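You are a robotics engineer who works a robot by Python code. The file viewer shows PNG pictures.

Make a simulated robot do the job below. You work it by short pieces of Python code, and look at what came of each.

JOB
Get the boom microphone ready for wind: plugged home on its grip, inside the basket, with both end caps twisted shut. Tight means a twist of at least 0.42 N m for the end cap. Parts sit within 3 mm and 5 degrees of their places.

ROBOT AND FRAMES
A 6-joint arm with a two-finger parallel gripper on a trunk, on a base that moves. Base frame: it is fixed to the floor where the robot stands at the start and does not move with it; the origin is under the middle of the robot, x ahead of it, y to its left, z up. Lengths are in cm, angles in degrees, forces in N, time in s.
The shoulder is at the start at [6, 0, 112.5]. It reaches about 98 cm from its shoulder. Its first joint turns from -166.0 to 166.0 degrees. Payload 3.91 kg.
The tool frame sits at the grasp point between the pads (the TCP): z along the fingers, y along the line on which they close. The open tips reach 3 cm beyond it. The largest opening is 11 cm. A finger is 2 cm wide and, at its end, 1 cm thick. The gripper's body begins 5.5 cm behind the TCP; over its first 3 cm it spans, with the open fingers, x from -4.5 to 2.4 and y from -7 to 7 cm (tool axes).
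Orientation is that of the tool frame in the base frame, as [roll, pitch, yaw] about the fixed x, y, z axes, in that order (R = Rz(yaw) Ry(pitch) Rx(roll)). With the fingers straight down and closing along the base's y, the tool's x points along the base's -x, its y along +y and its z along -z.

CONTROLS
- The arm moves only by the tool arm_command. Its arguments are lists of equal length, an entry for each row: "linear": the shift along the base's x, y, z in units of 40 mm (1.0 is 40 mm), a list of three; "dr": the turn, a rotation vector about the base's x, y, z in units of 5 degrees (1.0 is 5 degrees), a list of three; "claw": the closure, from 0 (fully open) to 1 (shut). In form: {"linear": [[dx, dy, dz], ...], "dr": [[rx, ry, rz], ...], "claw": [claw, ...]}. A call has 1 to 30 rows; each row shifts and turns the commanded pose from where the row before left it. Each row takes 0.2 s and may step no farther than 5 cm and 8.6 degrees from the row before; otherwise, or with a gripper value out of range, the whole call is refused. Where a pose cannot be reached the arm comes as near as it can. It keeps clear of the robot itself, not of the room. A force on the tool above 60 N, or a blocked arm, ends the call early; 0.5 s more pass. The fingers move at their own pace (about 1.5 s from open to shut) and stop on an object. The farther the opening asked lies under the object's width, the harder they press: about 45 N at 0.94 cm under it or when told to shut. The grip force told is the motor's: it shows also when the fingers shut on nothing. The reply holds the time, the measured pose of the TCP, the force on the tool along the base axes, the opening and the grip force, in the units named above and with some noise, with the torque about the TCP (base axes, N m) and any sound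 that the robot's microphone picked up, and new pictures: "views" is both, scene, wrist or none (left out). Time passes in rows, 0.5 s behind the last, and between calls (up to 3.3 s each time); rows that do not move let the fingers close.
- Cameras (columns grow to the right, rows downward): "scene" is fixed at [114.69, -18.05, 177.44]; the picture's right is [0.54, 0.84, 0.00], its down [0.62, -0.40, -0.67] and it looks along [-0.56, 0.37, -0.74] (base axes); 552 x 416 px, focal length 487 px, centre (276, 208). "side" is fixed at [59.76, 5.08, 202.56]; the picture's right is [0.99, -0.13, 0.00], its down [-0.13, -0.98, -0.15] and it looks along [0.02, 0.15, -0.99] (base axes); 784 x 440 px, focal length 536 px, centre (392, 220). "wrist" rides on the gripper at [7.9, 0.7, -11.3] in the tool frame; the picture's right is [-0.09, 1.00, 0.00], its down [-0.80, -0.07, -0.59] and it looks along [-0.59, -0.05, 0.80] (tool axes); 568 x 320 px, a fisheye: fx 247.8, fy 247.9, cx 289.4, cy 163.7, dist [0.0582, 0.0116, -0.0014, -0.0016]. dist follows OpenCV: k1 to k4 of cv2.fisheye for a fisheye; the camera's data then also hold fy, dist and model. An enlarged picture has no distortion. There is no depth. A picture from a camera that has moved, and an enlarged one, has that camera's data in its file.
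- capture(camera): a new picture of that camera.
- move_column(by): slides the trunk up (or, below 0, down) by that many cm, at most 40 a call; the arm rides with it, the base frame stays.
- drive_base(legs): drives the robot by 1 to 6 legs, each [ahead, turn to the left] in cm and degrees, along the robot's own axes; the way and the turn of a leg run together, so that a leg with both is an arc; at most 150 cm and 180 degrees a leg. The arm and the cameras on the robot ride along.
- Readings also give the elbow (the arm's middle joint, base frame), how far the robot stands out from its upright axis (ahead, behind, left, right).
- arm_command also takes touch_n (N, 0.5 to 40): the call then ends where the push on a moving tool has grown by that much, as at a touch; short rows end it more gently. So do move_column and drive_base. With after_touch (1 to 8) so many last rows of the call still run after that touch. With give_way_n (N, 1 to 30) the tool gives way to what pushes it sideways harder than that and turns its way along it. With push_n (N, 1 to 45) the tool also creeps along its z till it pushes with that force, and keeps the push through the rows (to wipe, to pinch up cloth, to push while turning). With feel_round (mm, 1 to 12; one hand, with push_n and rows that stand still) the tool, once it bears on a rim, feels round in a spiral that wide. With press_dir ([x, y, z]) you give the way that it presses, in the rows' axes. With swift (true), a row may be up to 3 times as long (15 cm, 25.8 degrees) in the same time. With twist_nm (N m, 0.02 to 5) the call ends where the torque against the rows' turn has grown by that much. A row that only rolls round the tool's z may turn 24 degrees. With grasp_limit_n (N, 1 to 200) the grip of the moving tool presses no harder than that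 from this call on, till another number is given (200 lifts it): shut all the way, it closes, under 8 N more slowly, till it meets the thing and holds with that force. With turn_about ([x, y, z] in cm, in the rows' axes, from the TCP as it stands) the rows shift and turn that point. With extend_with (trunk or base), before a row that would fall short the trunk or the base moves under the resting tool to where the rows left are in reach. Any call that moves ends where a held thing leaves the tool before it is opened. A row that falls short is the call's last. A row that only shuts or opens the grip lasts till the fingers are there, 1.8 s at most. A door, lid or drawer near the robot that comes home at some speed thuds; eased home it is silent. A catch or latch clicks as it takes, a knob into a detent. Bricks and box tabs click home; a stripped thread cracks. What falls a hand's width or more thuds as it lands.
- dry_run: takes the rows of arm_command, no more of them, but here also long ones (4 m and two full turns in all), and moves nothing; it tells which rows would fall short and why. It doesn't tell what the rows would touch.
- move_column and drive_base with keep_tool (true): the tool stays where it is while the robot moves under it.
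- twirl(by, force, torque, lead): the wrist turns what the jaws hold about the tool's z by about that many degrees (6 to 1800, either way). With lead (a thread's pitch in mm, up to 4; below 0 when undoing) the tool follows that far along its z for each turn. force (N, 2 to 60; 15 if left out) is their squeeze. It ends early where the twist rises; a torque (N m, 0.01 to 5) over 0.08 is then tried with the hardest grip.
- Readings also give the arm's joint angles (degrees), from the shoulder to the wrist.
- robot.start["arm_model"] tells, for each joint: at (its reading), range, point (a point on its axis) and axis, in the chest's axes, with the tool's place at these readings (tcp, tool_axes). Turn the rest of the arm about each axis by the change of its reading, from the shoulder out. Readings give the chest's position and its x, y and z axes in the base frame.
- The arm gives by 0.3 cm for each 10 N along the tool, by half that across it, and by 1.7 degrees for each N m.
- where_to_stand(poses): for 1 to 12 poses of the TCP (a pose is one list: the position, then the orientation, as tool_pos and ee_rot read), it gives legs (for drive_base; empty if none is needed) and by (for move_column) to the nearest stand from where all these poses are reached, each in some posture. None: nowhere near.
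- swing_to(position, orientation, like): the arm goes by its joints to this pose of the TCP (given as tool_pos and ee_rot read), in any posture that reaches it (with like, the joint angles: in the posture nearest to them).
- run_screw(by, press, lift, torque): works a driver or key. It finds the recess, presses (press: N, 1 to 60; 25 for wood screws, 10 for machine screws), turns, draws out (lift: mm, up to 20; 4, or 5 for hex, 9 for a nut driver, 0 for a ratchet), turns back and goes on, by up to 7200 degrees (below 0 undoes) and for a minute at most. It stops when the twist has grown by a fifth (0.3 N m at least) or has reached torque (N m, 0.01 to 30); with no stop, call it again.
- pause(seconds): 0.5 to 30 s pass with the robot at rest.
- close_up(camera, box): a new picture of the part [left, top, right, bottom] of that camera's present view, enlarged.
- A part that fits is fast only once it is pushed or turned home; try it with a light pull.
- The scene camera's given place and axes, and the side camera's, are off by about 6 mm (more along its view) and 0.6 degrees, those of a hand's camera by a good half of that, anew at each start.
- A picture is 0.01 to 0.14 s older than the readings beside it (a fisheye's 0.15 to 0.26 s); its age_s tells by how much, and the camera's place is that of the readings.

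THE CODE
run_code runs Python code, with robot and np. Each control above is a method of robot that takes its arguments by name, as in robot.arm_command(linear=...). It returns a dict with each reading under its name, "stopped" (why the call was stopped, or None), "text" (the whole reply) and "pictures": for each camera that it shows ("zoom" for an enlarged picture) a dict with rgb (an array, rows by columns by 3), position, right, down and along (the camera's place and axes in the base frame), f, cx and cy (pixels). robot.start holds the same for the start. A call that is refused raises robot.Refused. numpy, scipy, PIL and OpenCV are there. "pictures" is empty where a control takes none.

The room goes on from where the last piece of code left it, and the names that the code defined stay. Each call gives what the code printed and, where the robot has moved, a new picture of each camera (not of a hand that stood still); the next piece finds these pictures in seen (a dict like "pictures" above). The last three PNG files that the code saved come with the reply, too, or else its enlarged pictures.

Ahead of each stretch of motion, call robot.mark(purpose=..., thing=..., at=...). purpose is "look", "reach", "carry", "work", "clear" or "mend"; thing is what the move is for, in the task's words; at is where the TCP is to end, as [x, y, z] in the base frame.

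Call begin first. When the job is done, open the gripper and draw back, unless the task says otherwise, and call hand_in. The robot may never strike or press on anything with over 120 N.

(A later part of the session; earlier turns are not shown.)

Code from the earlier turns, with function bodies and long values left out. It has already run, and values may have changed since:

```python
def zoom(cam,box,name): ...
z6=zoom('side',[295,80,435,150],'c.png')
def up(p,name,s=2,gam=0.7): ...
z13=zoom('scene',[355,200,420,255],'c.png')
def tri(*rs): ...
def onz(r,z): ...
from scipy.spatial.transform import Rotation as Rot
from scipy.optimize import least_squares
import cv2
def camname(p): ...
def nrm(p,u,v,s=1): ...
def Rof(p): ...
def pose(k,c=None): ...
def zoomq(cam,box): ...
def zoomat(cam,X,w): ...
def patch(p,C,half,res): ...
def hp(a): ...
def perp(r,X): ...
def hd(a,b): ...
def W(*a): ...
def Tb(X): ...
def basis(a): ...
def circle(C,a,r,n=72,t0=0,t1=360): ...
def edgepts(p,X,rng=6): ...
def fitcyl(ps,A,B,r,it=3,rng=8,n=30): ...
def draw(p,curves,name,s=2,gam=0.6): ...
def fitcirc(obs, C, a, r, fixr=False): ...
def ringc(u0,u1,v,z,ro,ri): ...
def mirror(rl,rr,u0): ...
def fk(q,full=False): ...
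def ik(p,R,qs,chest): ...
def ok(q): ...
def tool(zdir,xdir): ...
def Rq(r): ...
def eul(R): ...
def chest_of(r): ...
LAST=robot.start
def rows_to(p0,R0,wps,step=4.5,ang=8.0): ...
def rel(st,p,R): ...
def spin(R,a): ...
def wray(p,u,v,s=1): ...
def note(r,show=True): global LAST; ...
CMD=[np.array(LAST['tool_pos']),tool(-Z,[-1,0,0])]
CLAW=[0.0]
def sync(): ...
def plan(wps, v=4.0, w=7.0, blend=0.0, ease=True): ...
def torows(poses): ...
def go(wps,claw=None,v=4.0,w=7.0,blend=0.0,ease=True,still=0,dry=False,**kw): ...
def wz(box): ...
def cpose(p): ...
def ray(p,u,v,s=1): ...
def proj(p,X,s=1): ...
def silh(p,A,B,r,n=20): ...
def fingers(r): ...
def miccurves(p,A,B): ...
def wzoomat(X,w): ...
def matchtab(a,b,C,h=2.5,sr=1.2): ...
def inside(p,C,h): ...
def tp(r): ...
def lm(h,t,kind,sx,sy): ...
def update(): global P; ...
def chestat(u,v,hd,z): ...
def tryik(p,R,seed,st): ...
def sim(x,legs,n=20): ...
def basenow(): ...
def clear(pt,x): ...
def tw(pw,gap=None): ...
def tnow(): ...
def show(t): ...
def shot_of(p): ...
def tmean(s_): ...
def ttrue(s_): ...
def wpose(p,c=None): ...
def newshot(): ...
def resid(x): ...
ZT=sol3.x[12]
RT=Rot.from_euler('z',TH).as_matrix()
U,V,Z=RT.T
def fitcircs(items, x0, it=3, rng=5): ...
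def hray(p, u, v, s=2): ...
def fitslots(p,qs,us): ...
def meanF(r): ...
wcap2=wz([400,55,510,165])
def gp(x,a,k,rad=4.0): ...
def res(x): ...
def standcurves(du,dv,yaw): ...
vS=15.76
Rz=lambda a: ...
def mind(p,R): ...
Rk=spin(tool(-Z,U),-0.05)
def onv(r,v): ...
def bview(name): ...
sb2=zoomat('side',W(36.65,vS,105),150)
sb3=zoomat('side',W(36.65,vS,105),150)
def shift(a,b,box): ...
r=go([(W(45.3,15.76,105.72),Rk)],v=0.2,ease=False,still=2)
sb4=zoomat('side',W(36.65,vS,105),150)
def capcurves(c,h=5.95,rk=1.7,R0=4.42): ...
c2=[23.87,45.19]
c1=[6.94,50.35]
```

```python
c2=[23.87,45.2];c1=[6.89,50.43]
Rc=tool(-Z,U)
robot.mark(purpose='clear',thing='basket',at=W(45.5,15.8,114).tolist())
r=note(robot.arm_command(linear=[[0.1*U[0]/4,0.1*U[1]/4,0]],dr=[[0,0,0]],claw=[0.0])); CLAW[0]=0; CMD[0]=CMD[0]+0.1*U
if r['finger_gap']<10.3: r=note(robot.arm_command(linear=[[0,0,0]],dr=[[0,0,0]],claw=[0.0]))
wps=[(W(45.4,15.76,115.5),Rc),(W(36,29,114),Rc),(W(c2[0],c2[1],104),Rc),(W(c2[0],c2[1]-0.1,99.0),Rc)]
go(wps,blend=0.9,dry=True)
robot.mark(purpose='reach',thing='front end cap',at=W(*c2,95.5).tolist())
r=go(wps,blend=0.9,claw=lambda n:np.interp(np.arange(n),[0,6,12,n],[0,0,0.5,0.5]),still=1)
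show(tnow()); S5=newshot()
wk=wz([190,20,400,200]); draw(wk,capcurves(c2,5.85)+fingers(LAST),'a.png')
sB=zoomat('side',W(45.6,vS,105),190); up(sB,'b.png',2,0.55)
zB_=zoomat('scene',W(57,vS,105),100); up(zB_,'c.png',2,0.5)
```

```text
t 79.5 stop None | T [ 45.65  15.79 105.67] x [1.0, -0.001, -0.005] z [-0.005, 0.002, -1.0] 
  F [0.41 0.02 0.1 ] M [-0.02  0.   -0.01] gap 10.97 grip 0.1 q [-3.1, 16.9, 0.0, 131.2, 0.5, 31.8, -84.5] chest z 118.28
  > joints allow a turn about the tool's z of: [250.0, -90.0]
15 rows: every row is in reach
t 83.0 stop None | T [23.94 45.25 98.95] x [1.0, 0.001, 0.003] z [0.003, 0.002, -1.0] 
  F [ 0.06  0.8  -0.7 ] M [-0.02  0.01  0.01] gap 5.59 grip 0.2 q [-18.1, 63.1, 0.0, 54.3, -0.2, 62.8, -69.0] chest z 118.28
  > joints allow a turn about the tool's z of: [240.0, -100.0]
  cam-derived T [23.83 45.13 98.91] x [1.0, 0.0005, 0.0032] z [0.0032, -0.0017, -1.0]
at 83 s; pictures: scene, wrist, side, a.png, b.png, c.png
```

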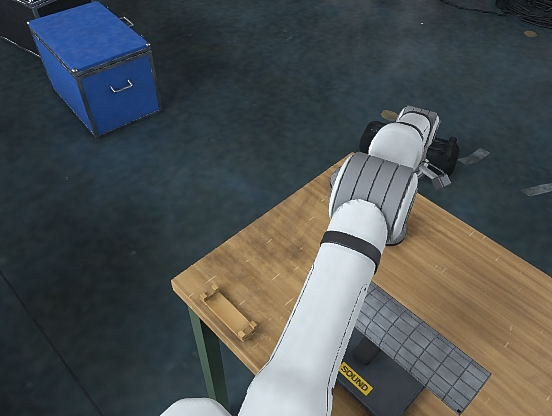

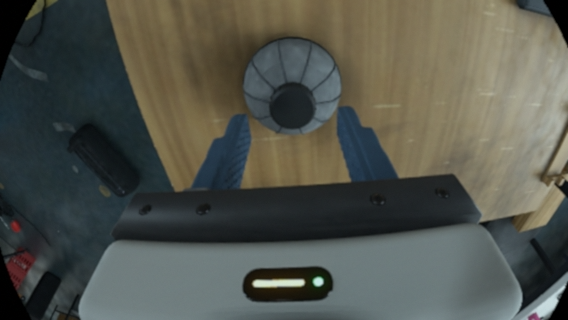

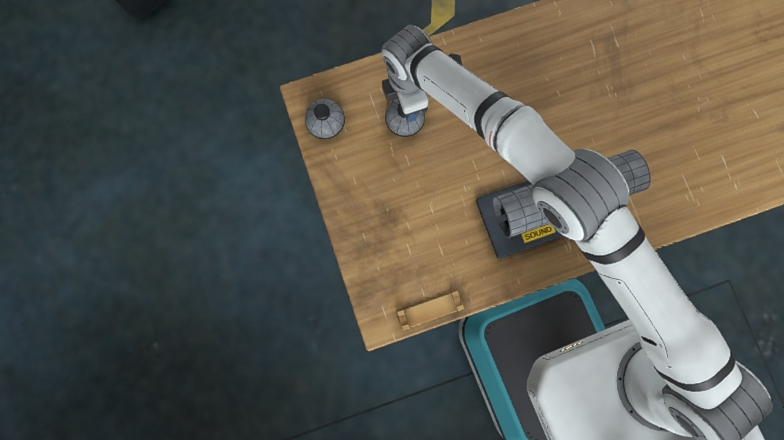

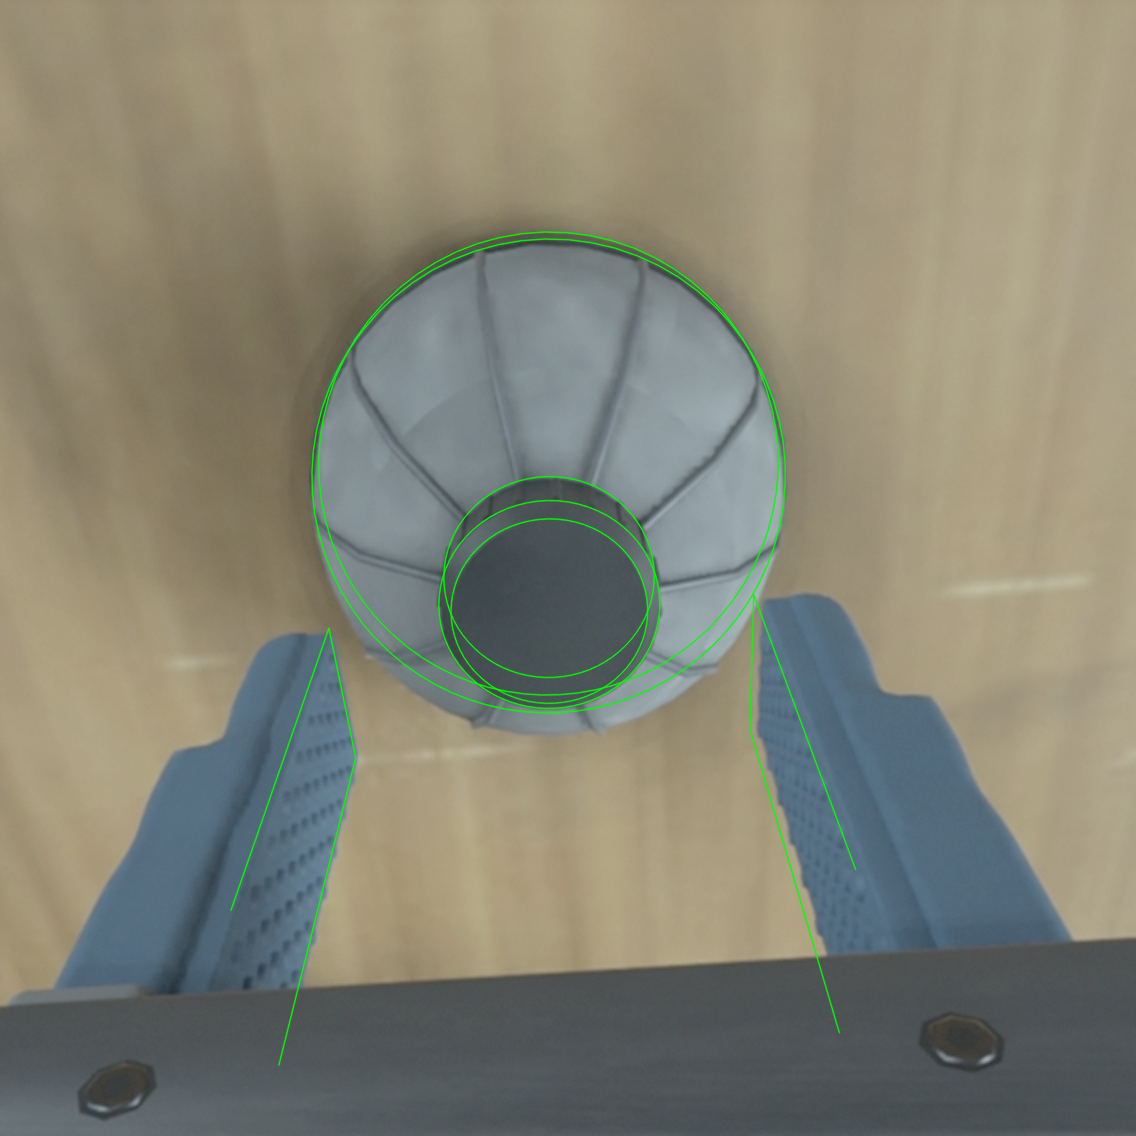

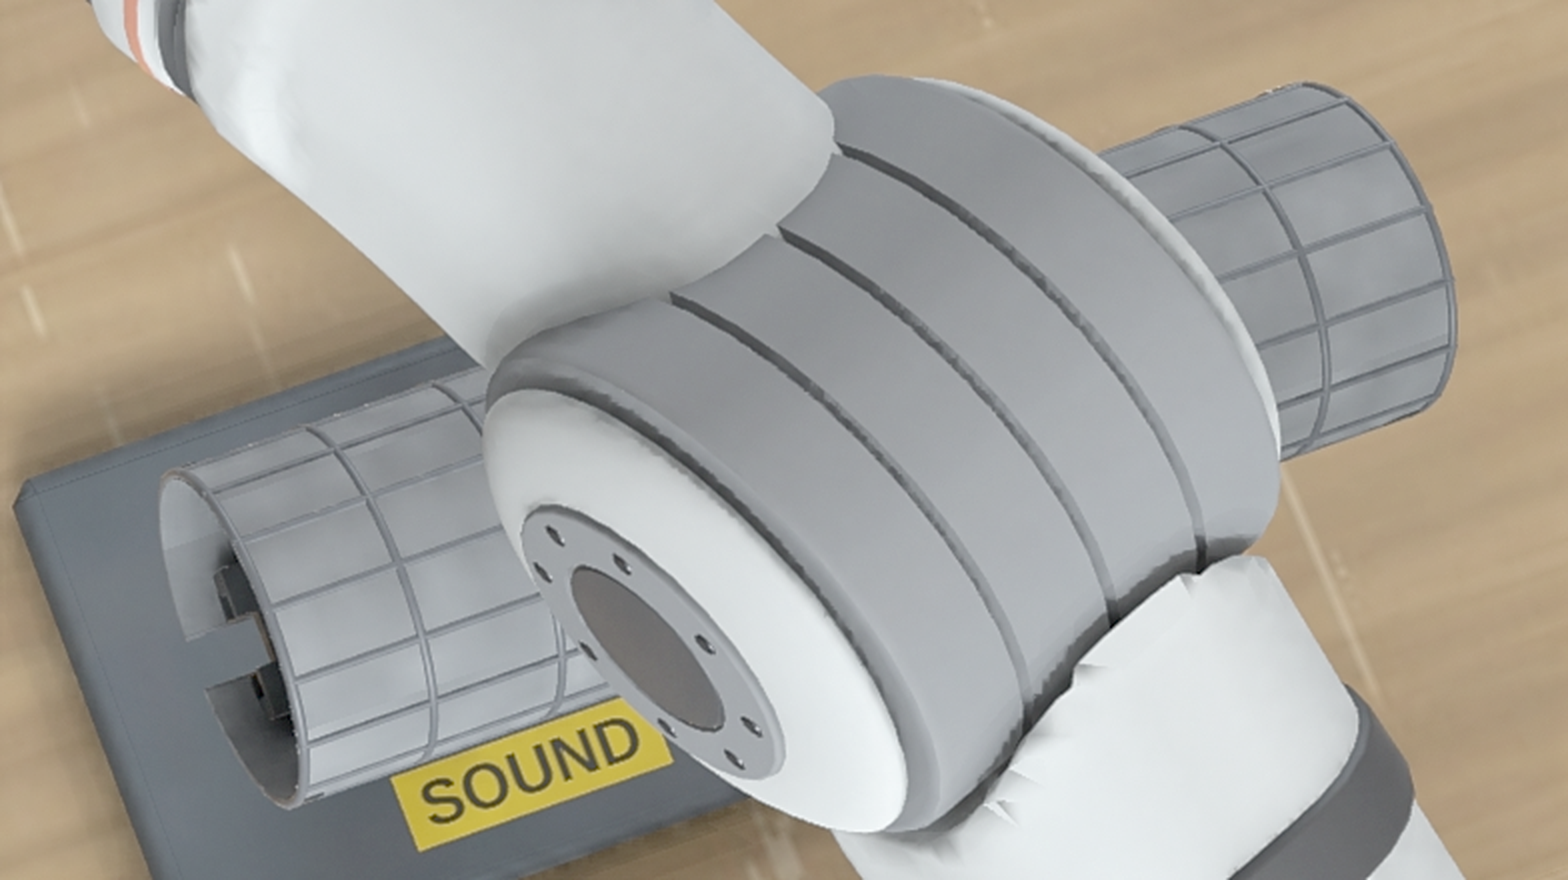

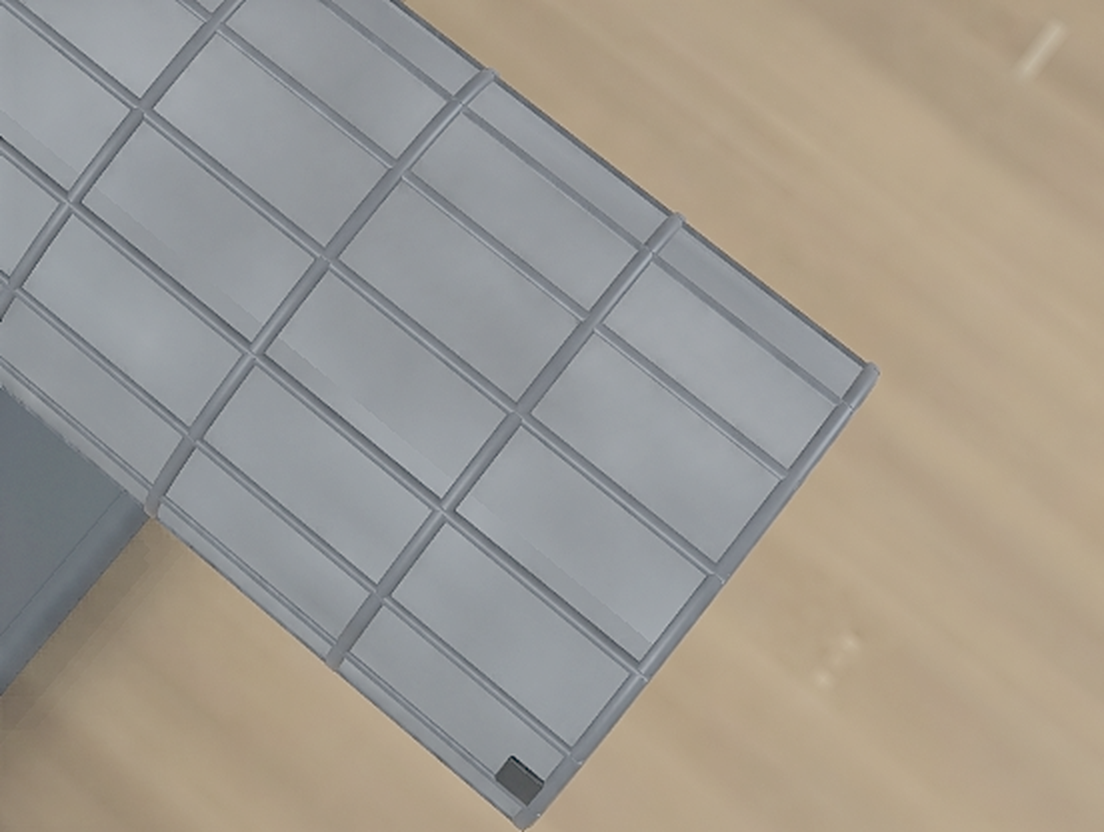

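```python
r=go([(W(c2[0]-0.03,c2[1]-0.1,95.58),Rc)],v=1.2,claw=0.6)
r=note(robot.arm_command(linear=[[0,0,0]]*2,dr=[[0,0,0]]*2,claw=[1,1],grasp_limit_n=200)); CLAW[0]=1
show(tnow()); S6=newshot(); wk0=wz([190,20,400,200])
sF=zoomat('side',W(57,vS,105),90); sR=zoomat('side',W(35,vS,105),90)
zF=zoomat('scene',W(57,vS,105),100)
print(np.array(sF['position']))
cur=[circle(W(59.0,vS,105.24),U,4.02),circle(W(32.1,vS,105.24),U,4.02),np.array([W(32.1,vS,109.24),W(59,vS,109.24)])]
draw(sF,cur,'a.png');draw(zF,cur,'b.png');draw(wk0,capcurves(c2,5.85),'c.png')
```

```text
t 84.4 stop None | T [23.99 45.25 95.42] x [1.0, 0.001, 0.003] z [0.003, 0.0, -1.0] 
  F [ 0.02 -0.41 -0.3 ] M [ 0.01  0.03 -0.02] gap 4.43 grip 0.2 q [-18.0, 65.9, 0.0, 54.1, -0.2, 60.1, -69.0] chest z 118.28
  > joints allow a turn about the tool's z of: [240.0, -100.0]
t 85.4 stop None | T [23.92 45.13 95.5 ] x [1.0, 0.001, -0.003] z [-0.003, 0.003, -1.0] 
  F [0.43 0.63 2.9 ] M [-0.08 -0.01  0.02] gap 3.26 grip 44.6 q [-18.0, 65.6, 0.0, 54.6, 0.1, 59.6, -69.2] chest z 118.28
  > mean force: [-0.03, 0.18, 1.55]
  > joints allow a turn about the tool's z of: [240.0, -100.0]
  cam-derived T [23.83 45.11 95.41] x [1.0, -0.0001, -0.002] z [-0.002, 0.002, -1.0]
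[ 59.76   5.08 202.56]
at 85 s; pictures: scene, wrist, side, a.png, b.png, c.png
```

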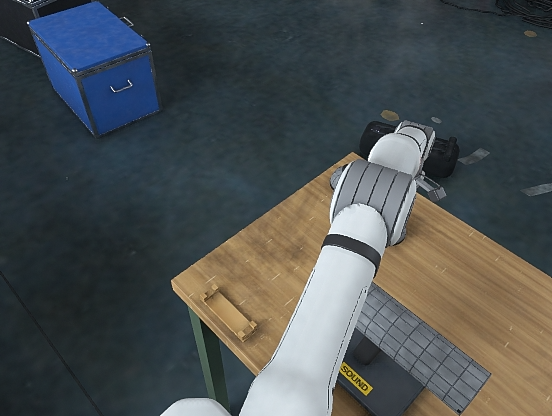

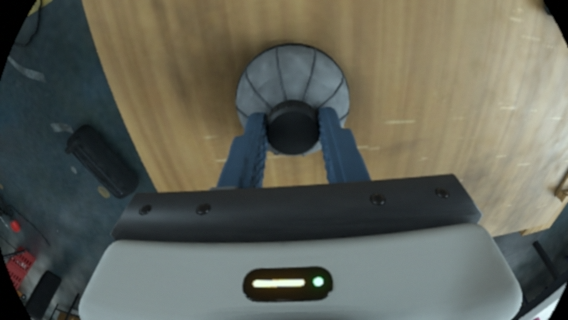

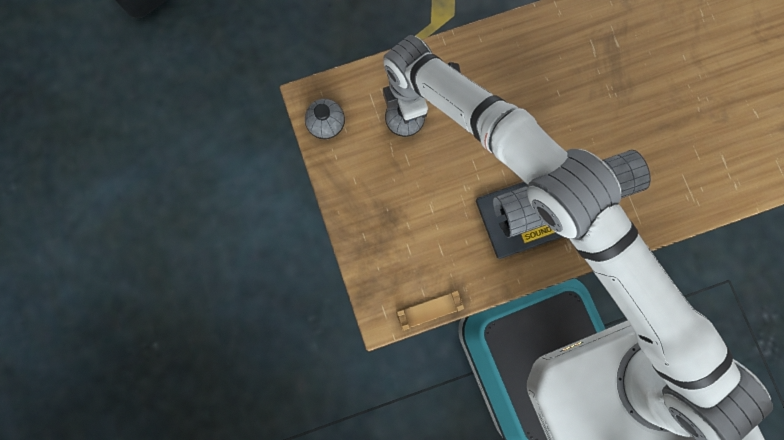

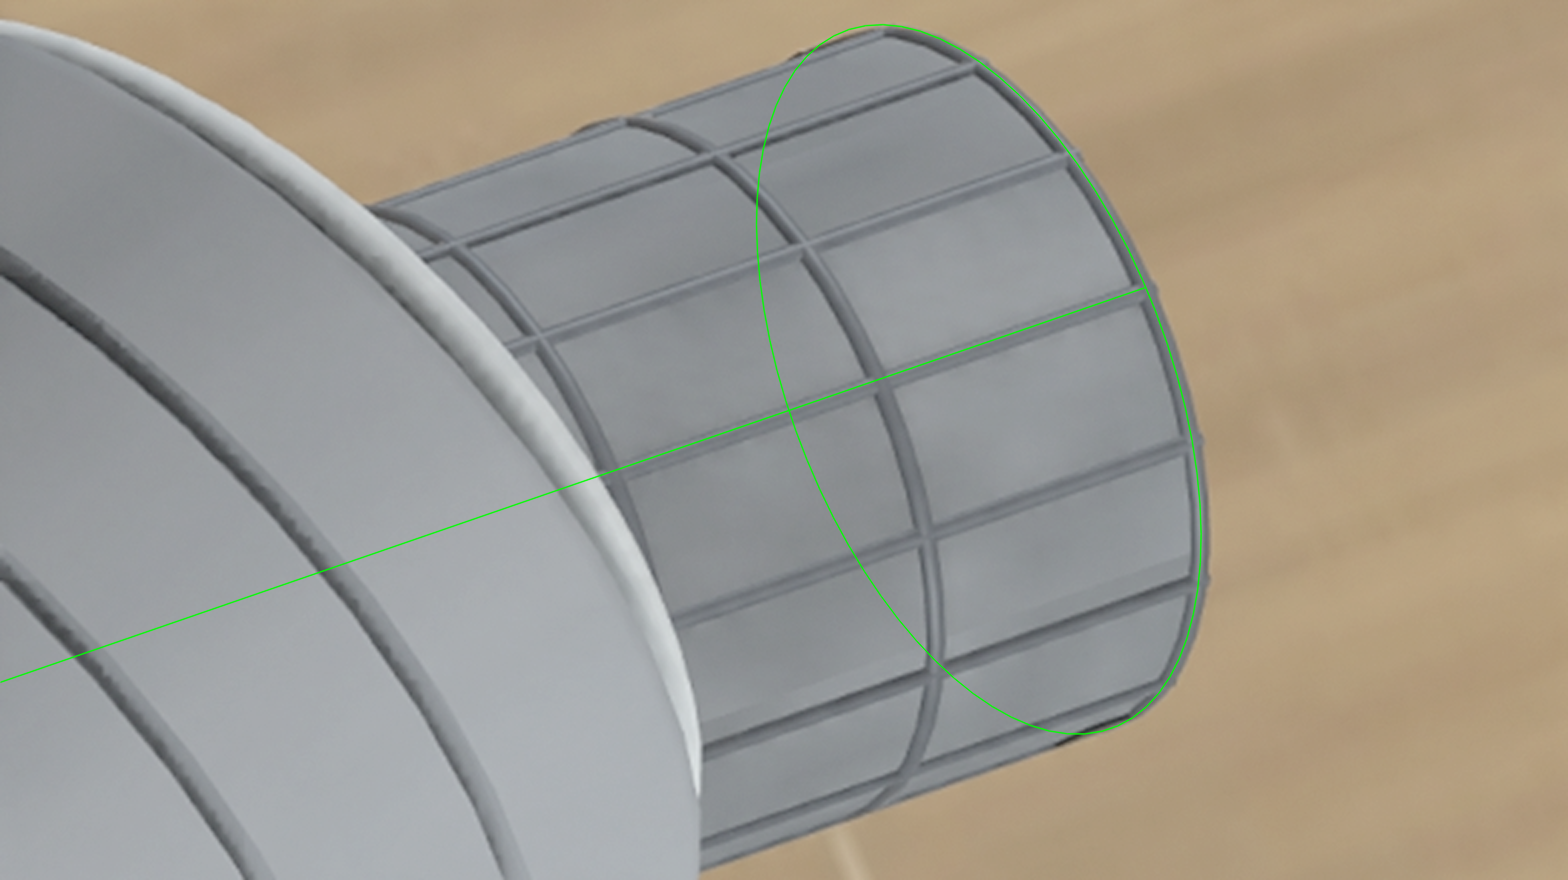

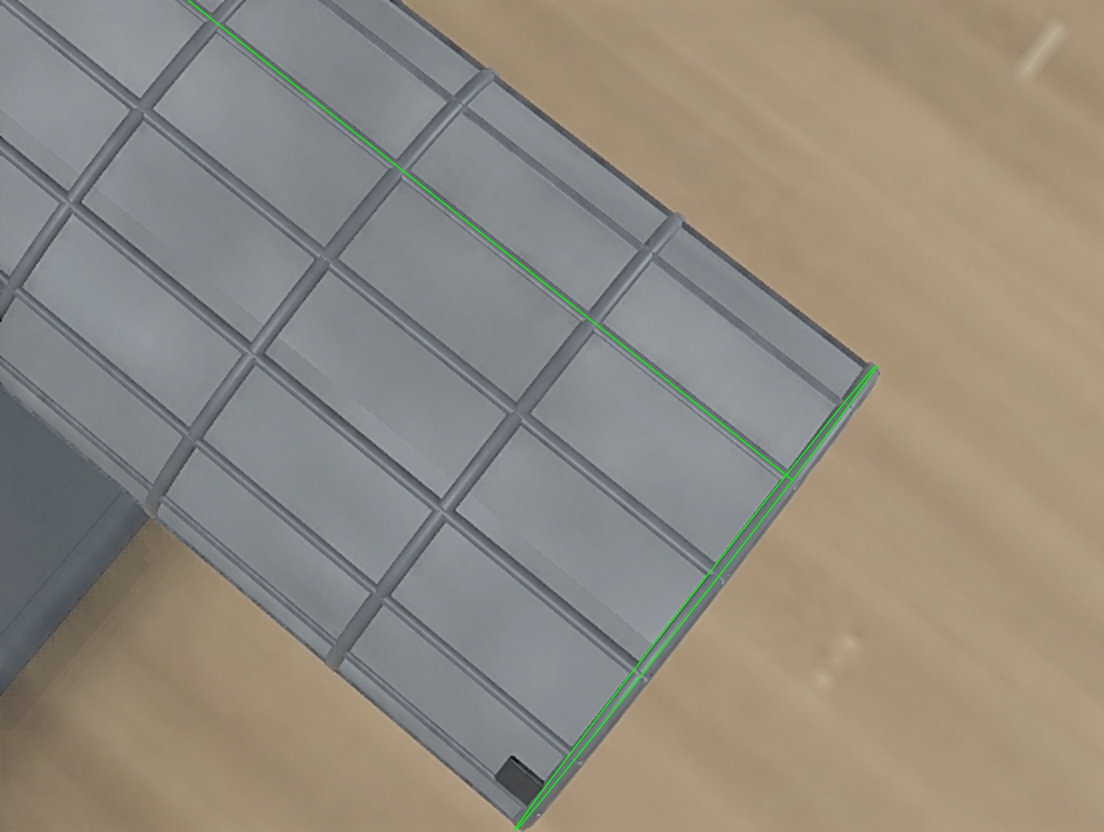

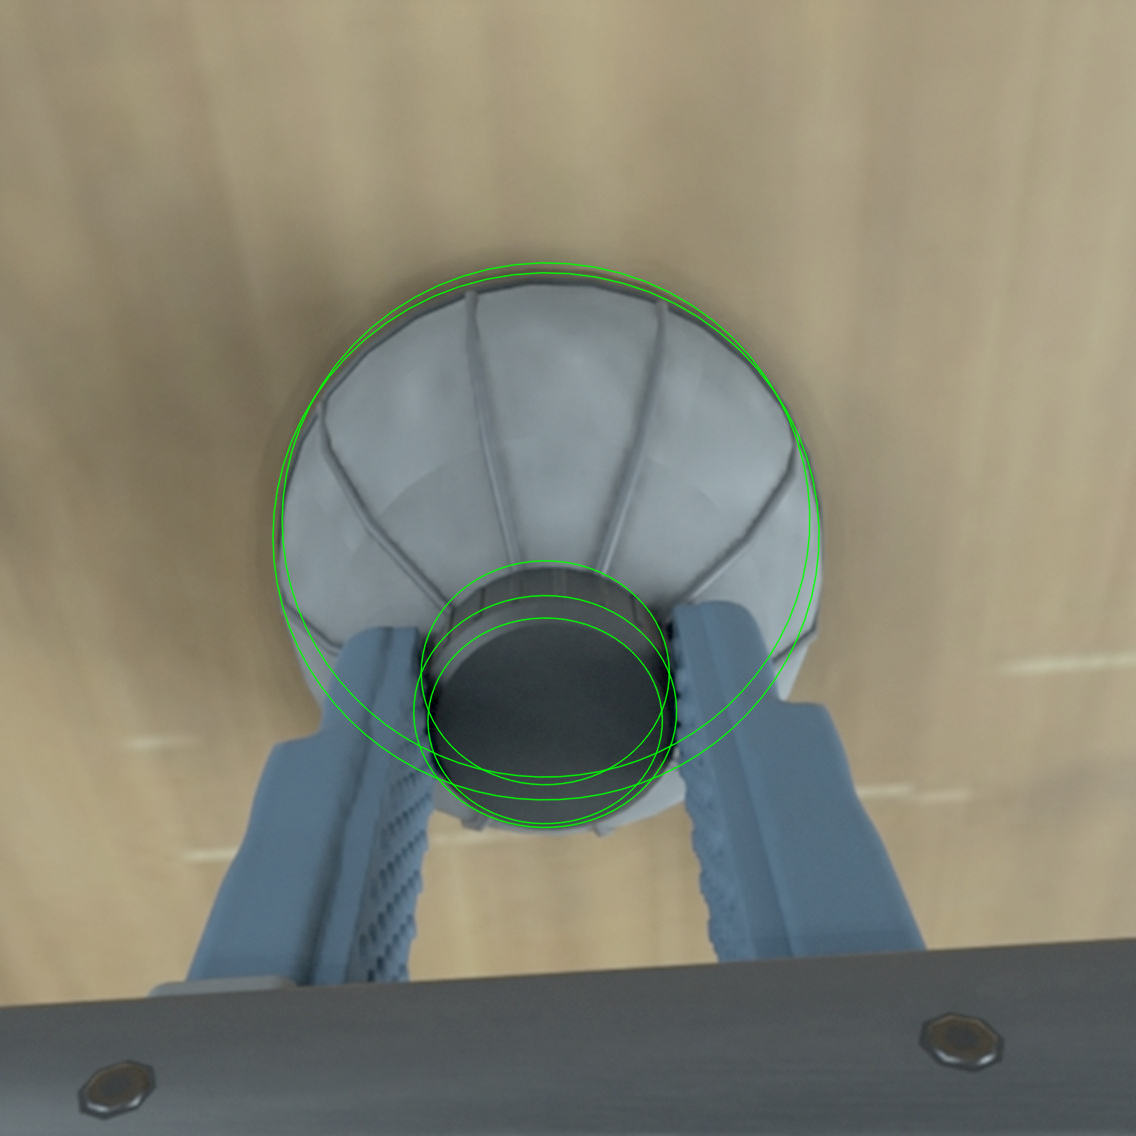

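```python
def RV(a): return Rot.from_rotvec(np.radians(a)*V).as_matrix()
Rf=spin(tool(-U,-Z),8)
wps=[(W(24.3,45,100),Rc),(W(52,40,107),RV(35)@Rc),(W(71,28,106.5),RV(78)@spin(Rc,8)),(W(71.5,17.5,105.35),Rf),(W(68.8,15.68,105.33),Rf)]
ps=go(wps,blend=1.2,dry=True)
def joints_along(ps):
    q=np.array(LAST['joint angles']); ch=chest_of(LAST); out=[]
    for p,R in ps: q,e=ik(p,R,q,ch); out.append(q)
    return np.array(out)
Q=joints_along(ps); print(np.round(Q[::2]))
def capclear(p,R):
    pts=np.vstack([circle(p+7.7*R[:,2],R[:,2],4.45,24),circle(p+5*R[:,2],R[:,2],3.7,24)]); t=Tb(pts)
    dr_=np.hypot(t[:,1]-15.73,t[:,2]-105.24)-4; du=np.maximum(t[:,0]-59.1,32-t[:,0])
    return np.hypot(np.maximum(dr_,0),np.maximum(du,0)).min(),t[:,2].min()-ZT
print(np.round([capclear(*q) for q in ps],1).T)
```

```text
20 rows: every row is in reach
[[ -18.   64.    0.   55.   -0.   61.  -69.]
 [ -13.   56.    0.   65.    6.   57.  -77.]
 [  -5.   50.    0.   76.   18.   54.  -93.]
 [   5.   47.    0.   80.   29.   57. -109.]
 [  14.   46.    0.   81.   37.   65. -121.]
 [  24.   48.    0.   82.   44.   76. -130.]
 [  32.   52.    0.   81.   48.   88. -136.]
 [  40.   58.    0.   79.   51.  101. -139.]
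 [  46.   59.    0.   84.   50.  109. -144.]
 [  50.   58.    0.   95.   47.  110. -152.]]
[[25.8 24.4 22.8 21.5 20.5 19.6 18.6 17.6 16.4 14.8 12.9 10.9  9.   7.   5.4  4.4  4.2  3.9  3.4  2. ]
 [ 1.8  3.6  5.1  5.8  6.5  7.3  8.2  9.1  9.8 10.3 10.5 10.8 11.2 11.7 12.2 12.6 12.9 13.  13.1 13.1]]
at 85 s; pictures: scene, wrist, side
```

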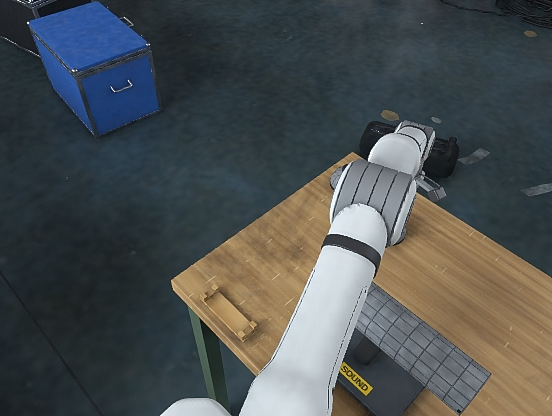

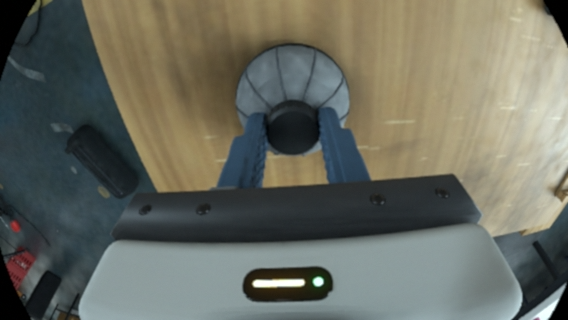

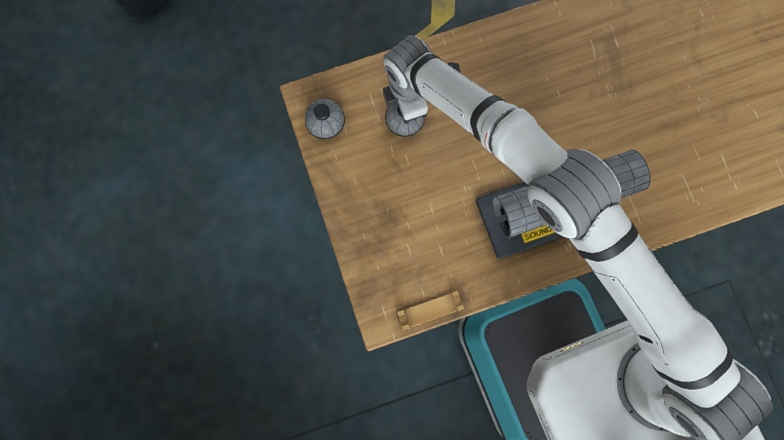

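```python
Rf=tool(-U,-Z)
wps=[(W(24.3,45,100),Rc),(W(52,40,107),RV(35)@Rc),(W(71,28,106.5),RV(78)@Rc),(W(71.5,17.5,105.35),Rf),(W(68.6,15.68,105.35),Rf)]
robot.mark(purpose='carry',thing='front end cap',at=W(66,15.73,105.24).tolist())
r=go(wps,v=3.5,w=6,blend=1.2,still=2)
print(meanF(r)); show(tnow()); S7=newshot()
sC=zoomat('side',W(62,vS,105),90); zC=zoomat('scene',W(61.5,vS,105),100); wk1=wz([190,20,400,200])
def capc(p,R,dx=0,dy=0,z0=7.65):
    c=p+R@np.array([dx,dy,0]); f=lambda h,r:circle(c+(z0-h)*R[:,2],R[:,2],r)
    return [f(0,4.42),f(0.8,4.42),f(5.85,1.5),f(5.65,1.7),f(4.55,1.7)]
p,R,_=ttrue(S7); cur=capc(p,R)+[circle(W(59.05,15.73,105.22),U,4.02)]
draw(sC,cur,'a.png');draw(zC,cur,'b.png');draw(wk1,cur,'c.png')
```

```text
t 90.7 stop None | T [ 68.5   15.6  105.23] x [-0.001, -0.001, -1.0] z [-1.0, 0.003, 0.001] 
  F [ 0.43  0.63 -1.  ] M [ 0.01 -0.01  0.03] gap 3.26 grip 45.5 q [49.3, 56.5, 0.0, 98.8, 46.5, 107.7, -162.2] chest z 118.28
  > mean force: [-0.58, -0.27, -0.3]
  > joints allow a turn about the tool's z of: [330.0, -10.0]
[-0.62 -0.15 -0.3 ]
  cam-derived T [ 68.28  15.44 105.19] x [-0.002, -0.0016, -1.0] z [-1.0, 0.0027, 0.002]
at 91 s; pictures: scene, wrist, side, a.png, b.png, c.png
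```

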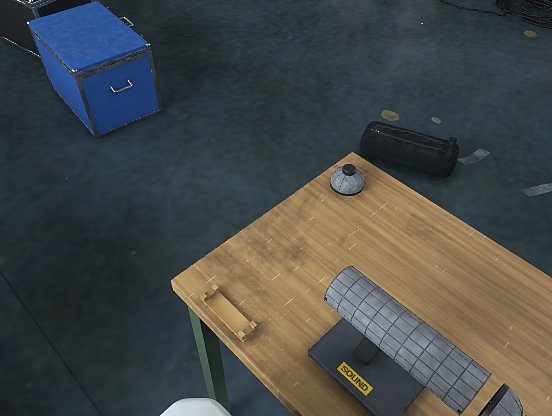

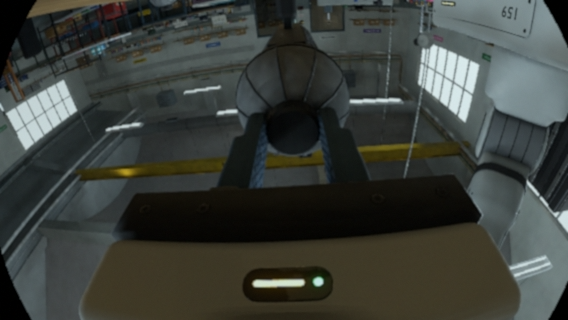

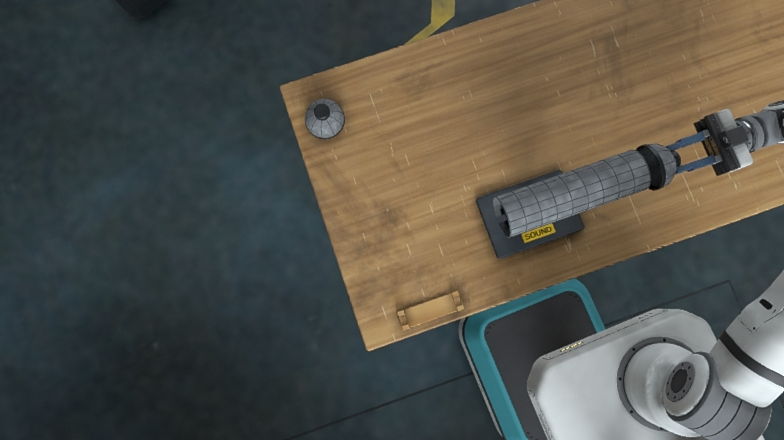

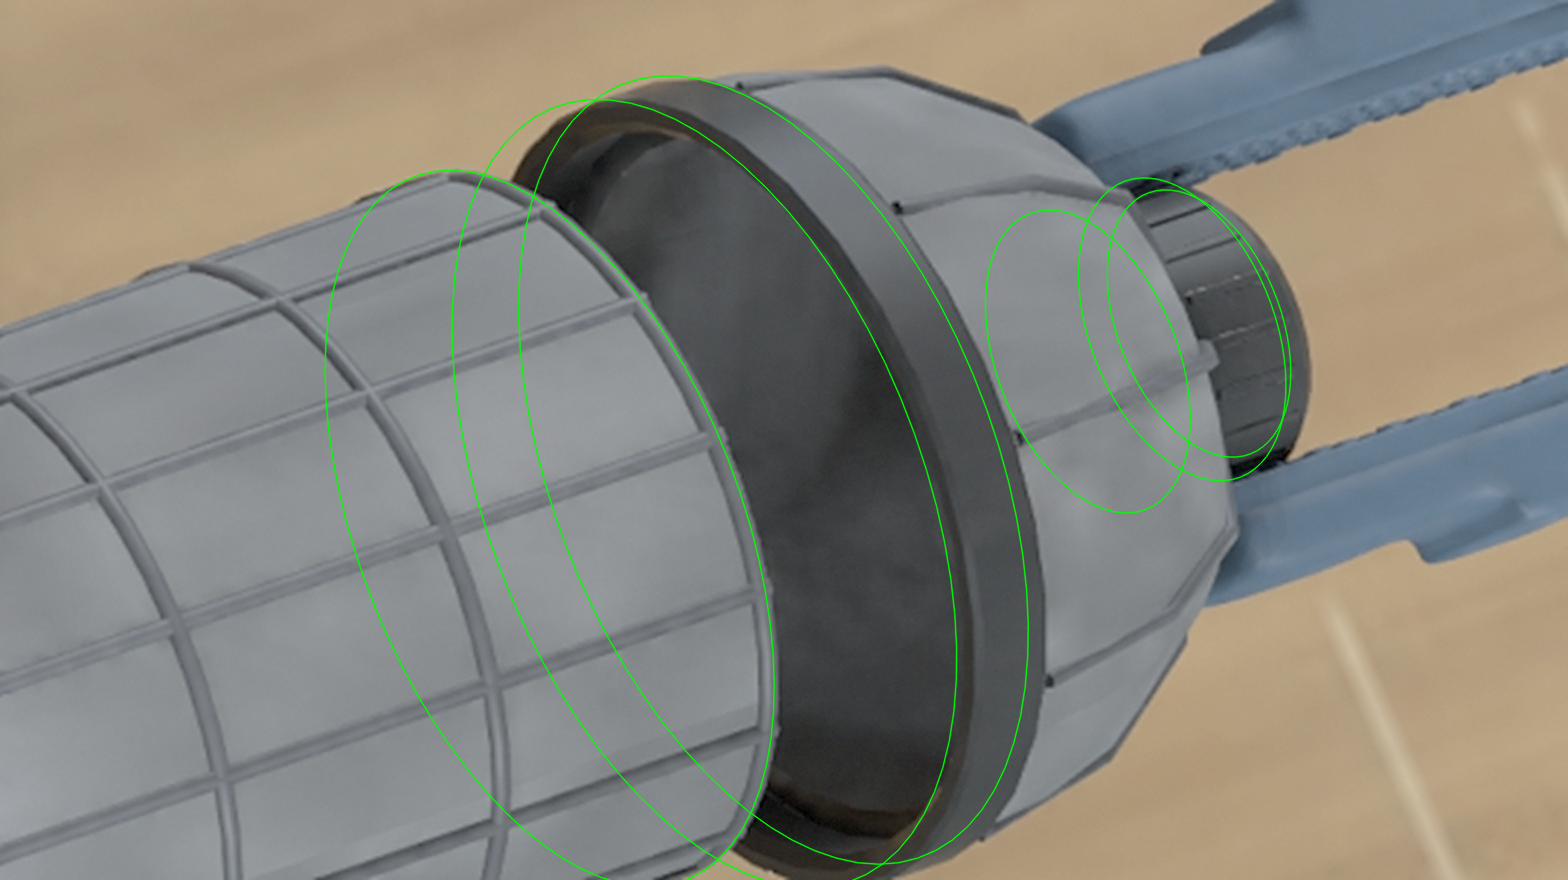

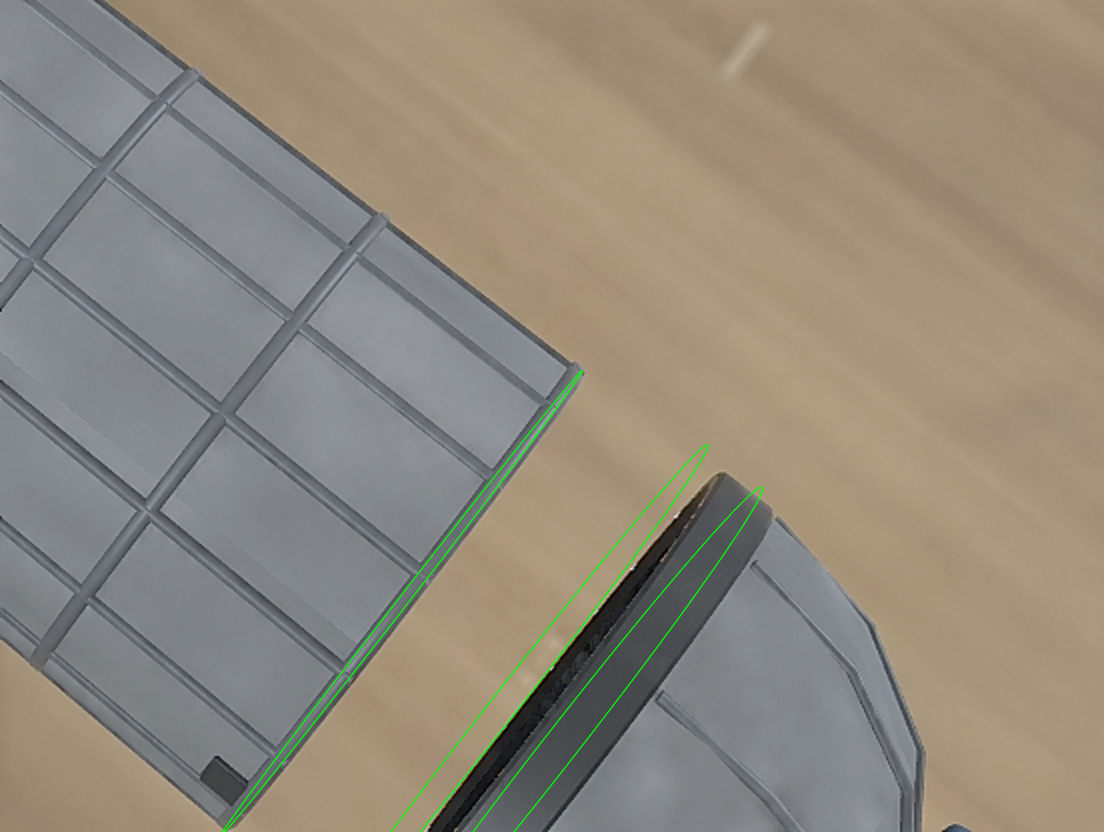

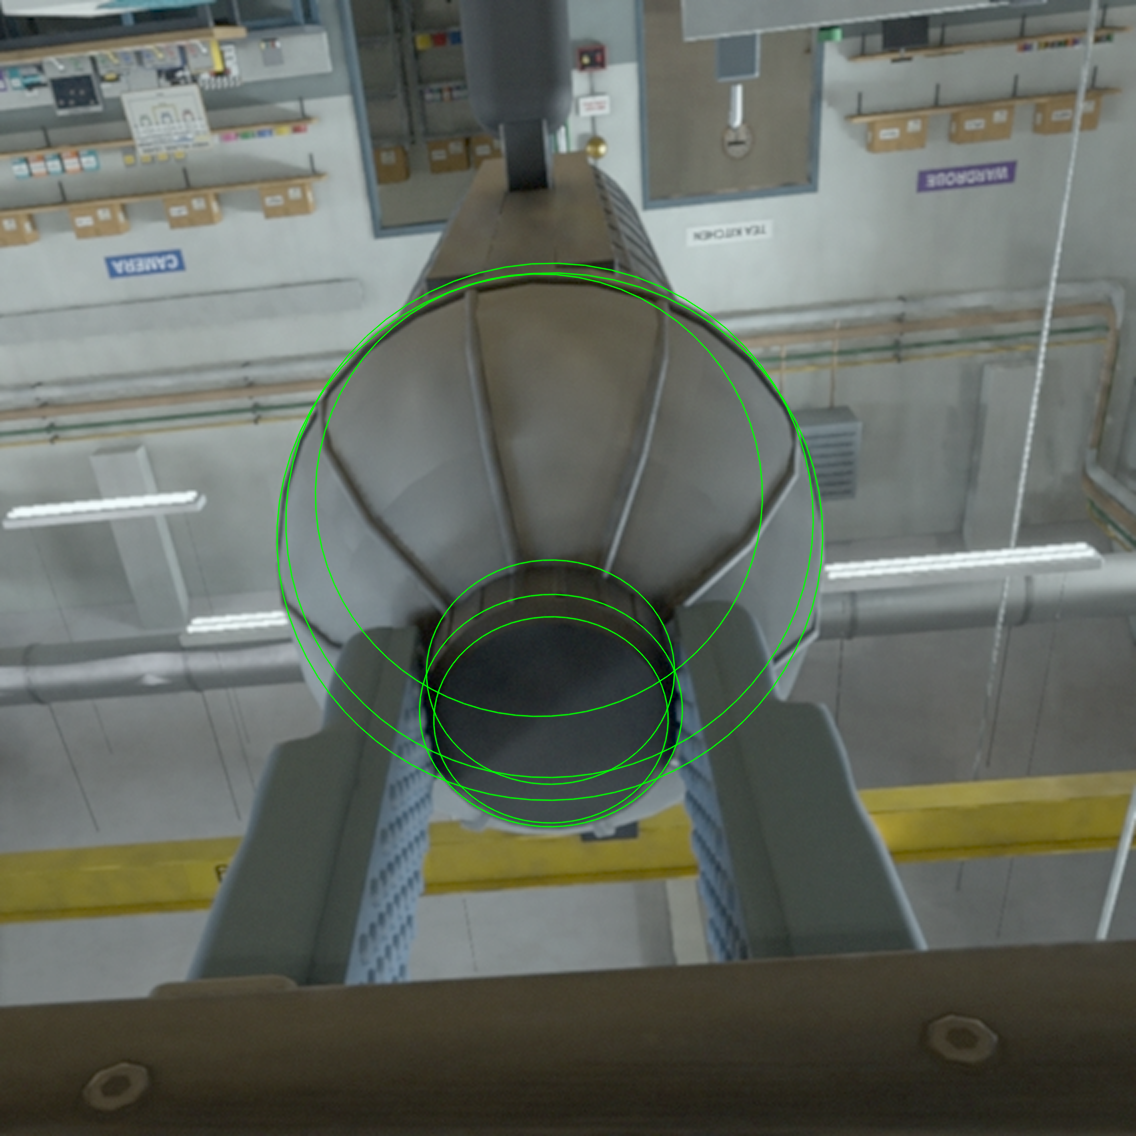

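```python
sC=zoomat('side',W(61,15.7,105),108); zC=zoomq('scene',[460,360,535,416])
up(sC,'a.png',2,0.4); up(zC,'b.png',2,0.4)
```

```text
at 91 s; pictures: a.png, b.png
```

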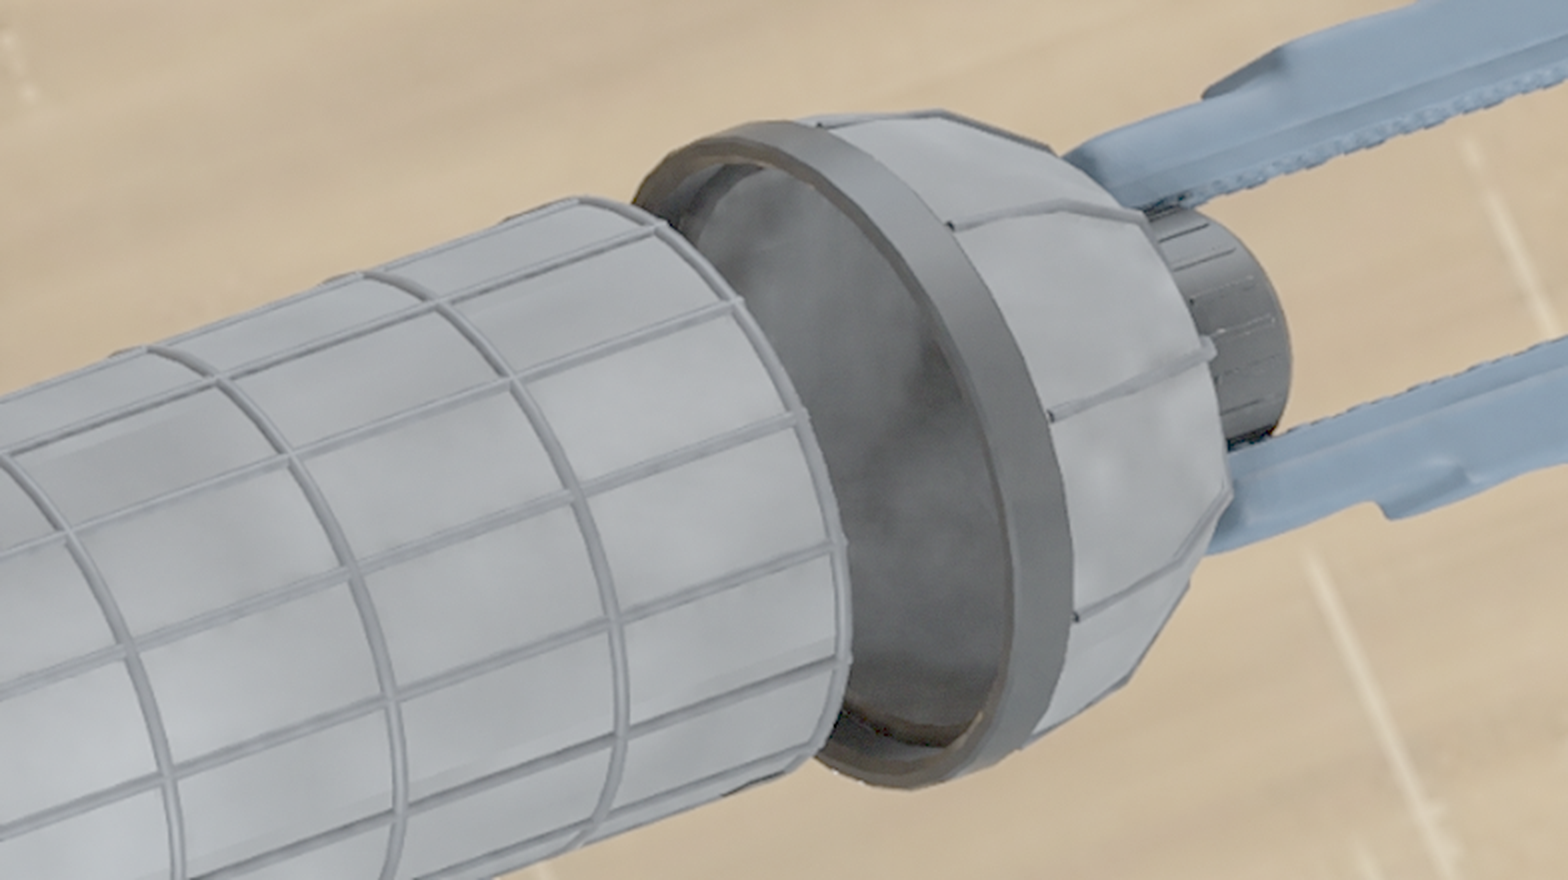

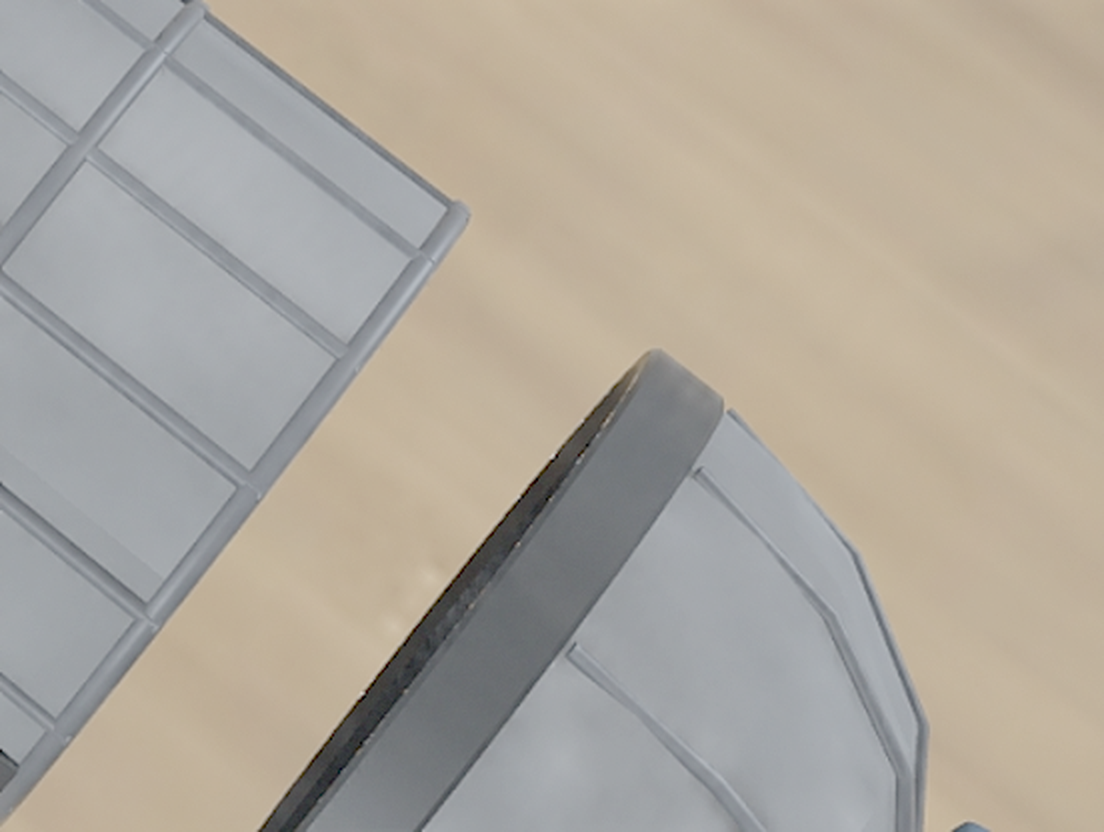

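```python
def cdist(r_,C,a,rad):
    o,d=r_; pts=circle(C,a,rad,721); n=np.cross(pts-o,d); i=np.argmin((n*n).sum(1)); t=np.cross(pts[(i+1)%720]-pts[(i-1)%720],d); return (pts[i]-o)@t/np.linalg.norm(t)
def fitcap(obs,C0,a0,tiltw=0.3):
    # obs: (picture, h, radius or None, points); a0 points from the knob to the rim
    _,e1,e2=basis(a0)
    def res(x):
        a=a0+np.radians(x[3])*e1+np.radians(x[4])*e2; a/=np.linalg.norm(a)
        return np.r_[[cdist(ray(p,*q,2),x[:3]-h*a,a,x[5] if rad is None else rad) for p,h,rad,qs in obs for q in qs],x[3:5]*0.02*tiltw,(x[5]-4.42)*0.3]
    s=least_squares(res,np.r_[C0,0,0,4.42],loss='soft_l1',f_scale=0.03); x=s.x
    a=a0+np.radians(x[3])*e1+np.radians(x[4])*e2
    print('centre',Tb(x[:3]),'axis',np.round(a@RT,4).tolist(),'R',round(x[5],3),'res',np.round(np.abs(s.fun).mean(),3),np.round(np.abs(s.fun).max(),3))
    return x[:3],a/np.linalg.norm(a),x[5]
obs=[(sC,0.8,None,[(880,163),(945,228),(1001,318),(1046,420),(1072,550),(1070,630),(1046,708)]),
(sC,0,None,[(640,195),(668,157),(700,139),(822,762),(868,782),(1008,490),(1015,620)]),
(zC,0.8,None,[(724,410),(690,475),(568,648),(420,830)]),(zC,0,None,[(652,352),(605,425),(520,548),(400,700),(303,828),(612,390),(555,458),(365,692),(260,830)])]
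C,a,Rr=fitcap(obs,W(61,15.55,105.15),-U)
print('inner',[round(4.1+0,2)+round(cdist(ray(sC,*q,2),C,a,4.1),2) for q in [(722,158),(690,172),(905,765),(870,760)]])
cur=[circle(C,a,Rr),circle(C-0.8*a,a,Rr),circle(C,a,4.1),circle(W(59.05,15.73,105.22),U,4.02)]
draw(sC,cur,'a.png',2,0.4);draw(zC,cur,'b.png',2,0.4)
```

```text
centre [ 61.08  15.47 105.02] axis [-1.0, 0.0028, -0.0058] R 4.368 res 0.018 0.076
inner [np.float64(4.05), np.float64(4.13), np.float64(4.1), np.float64(4.1499999999999995)]
at 91 s; pictures: a.png, b.png
```

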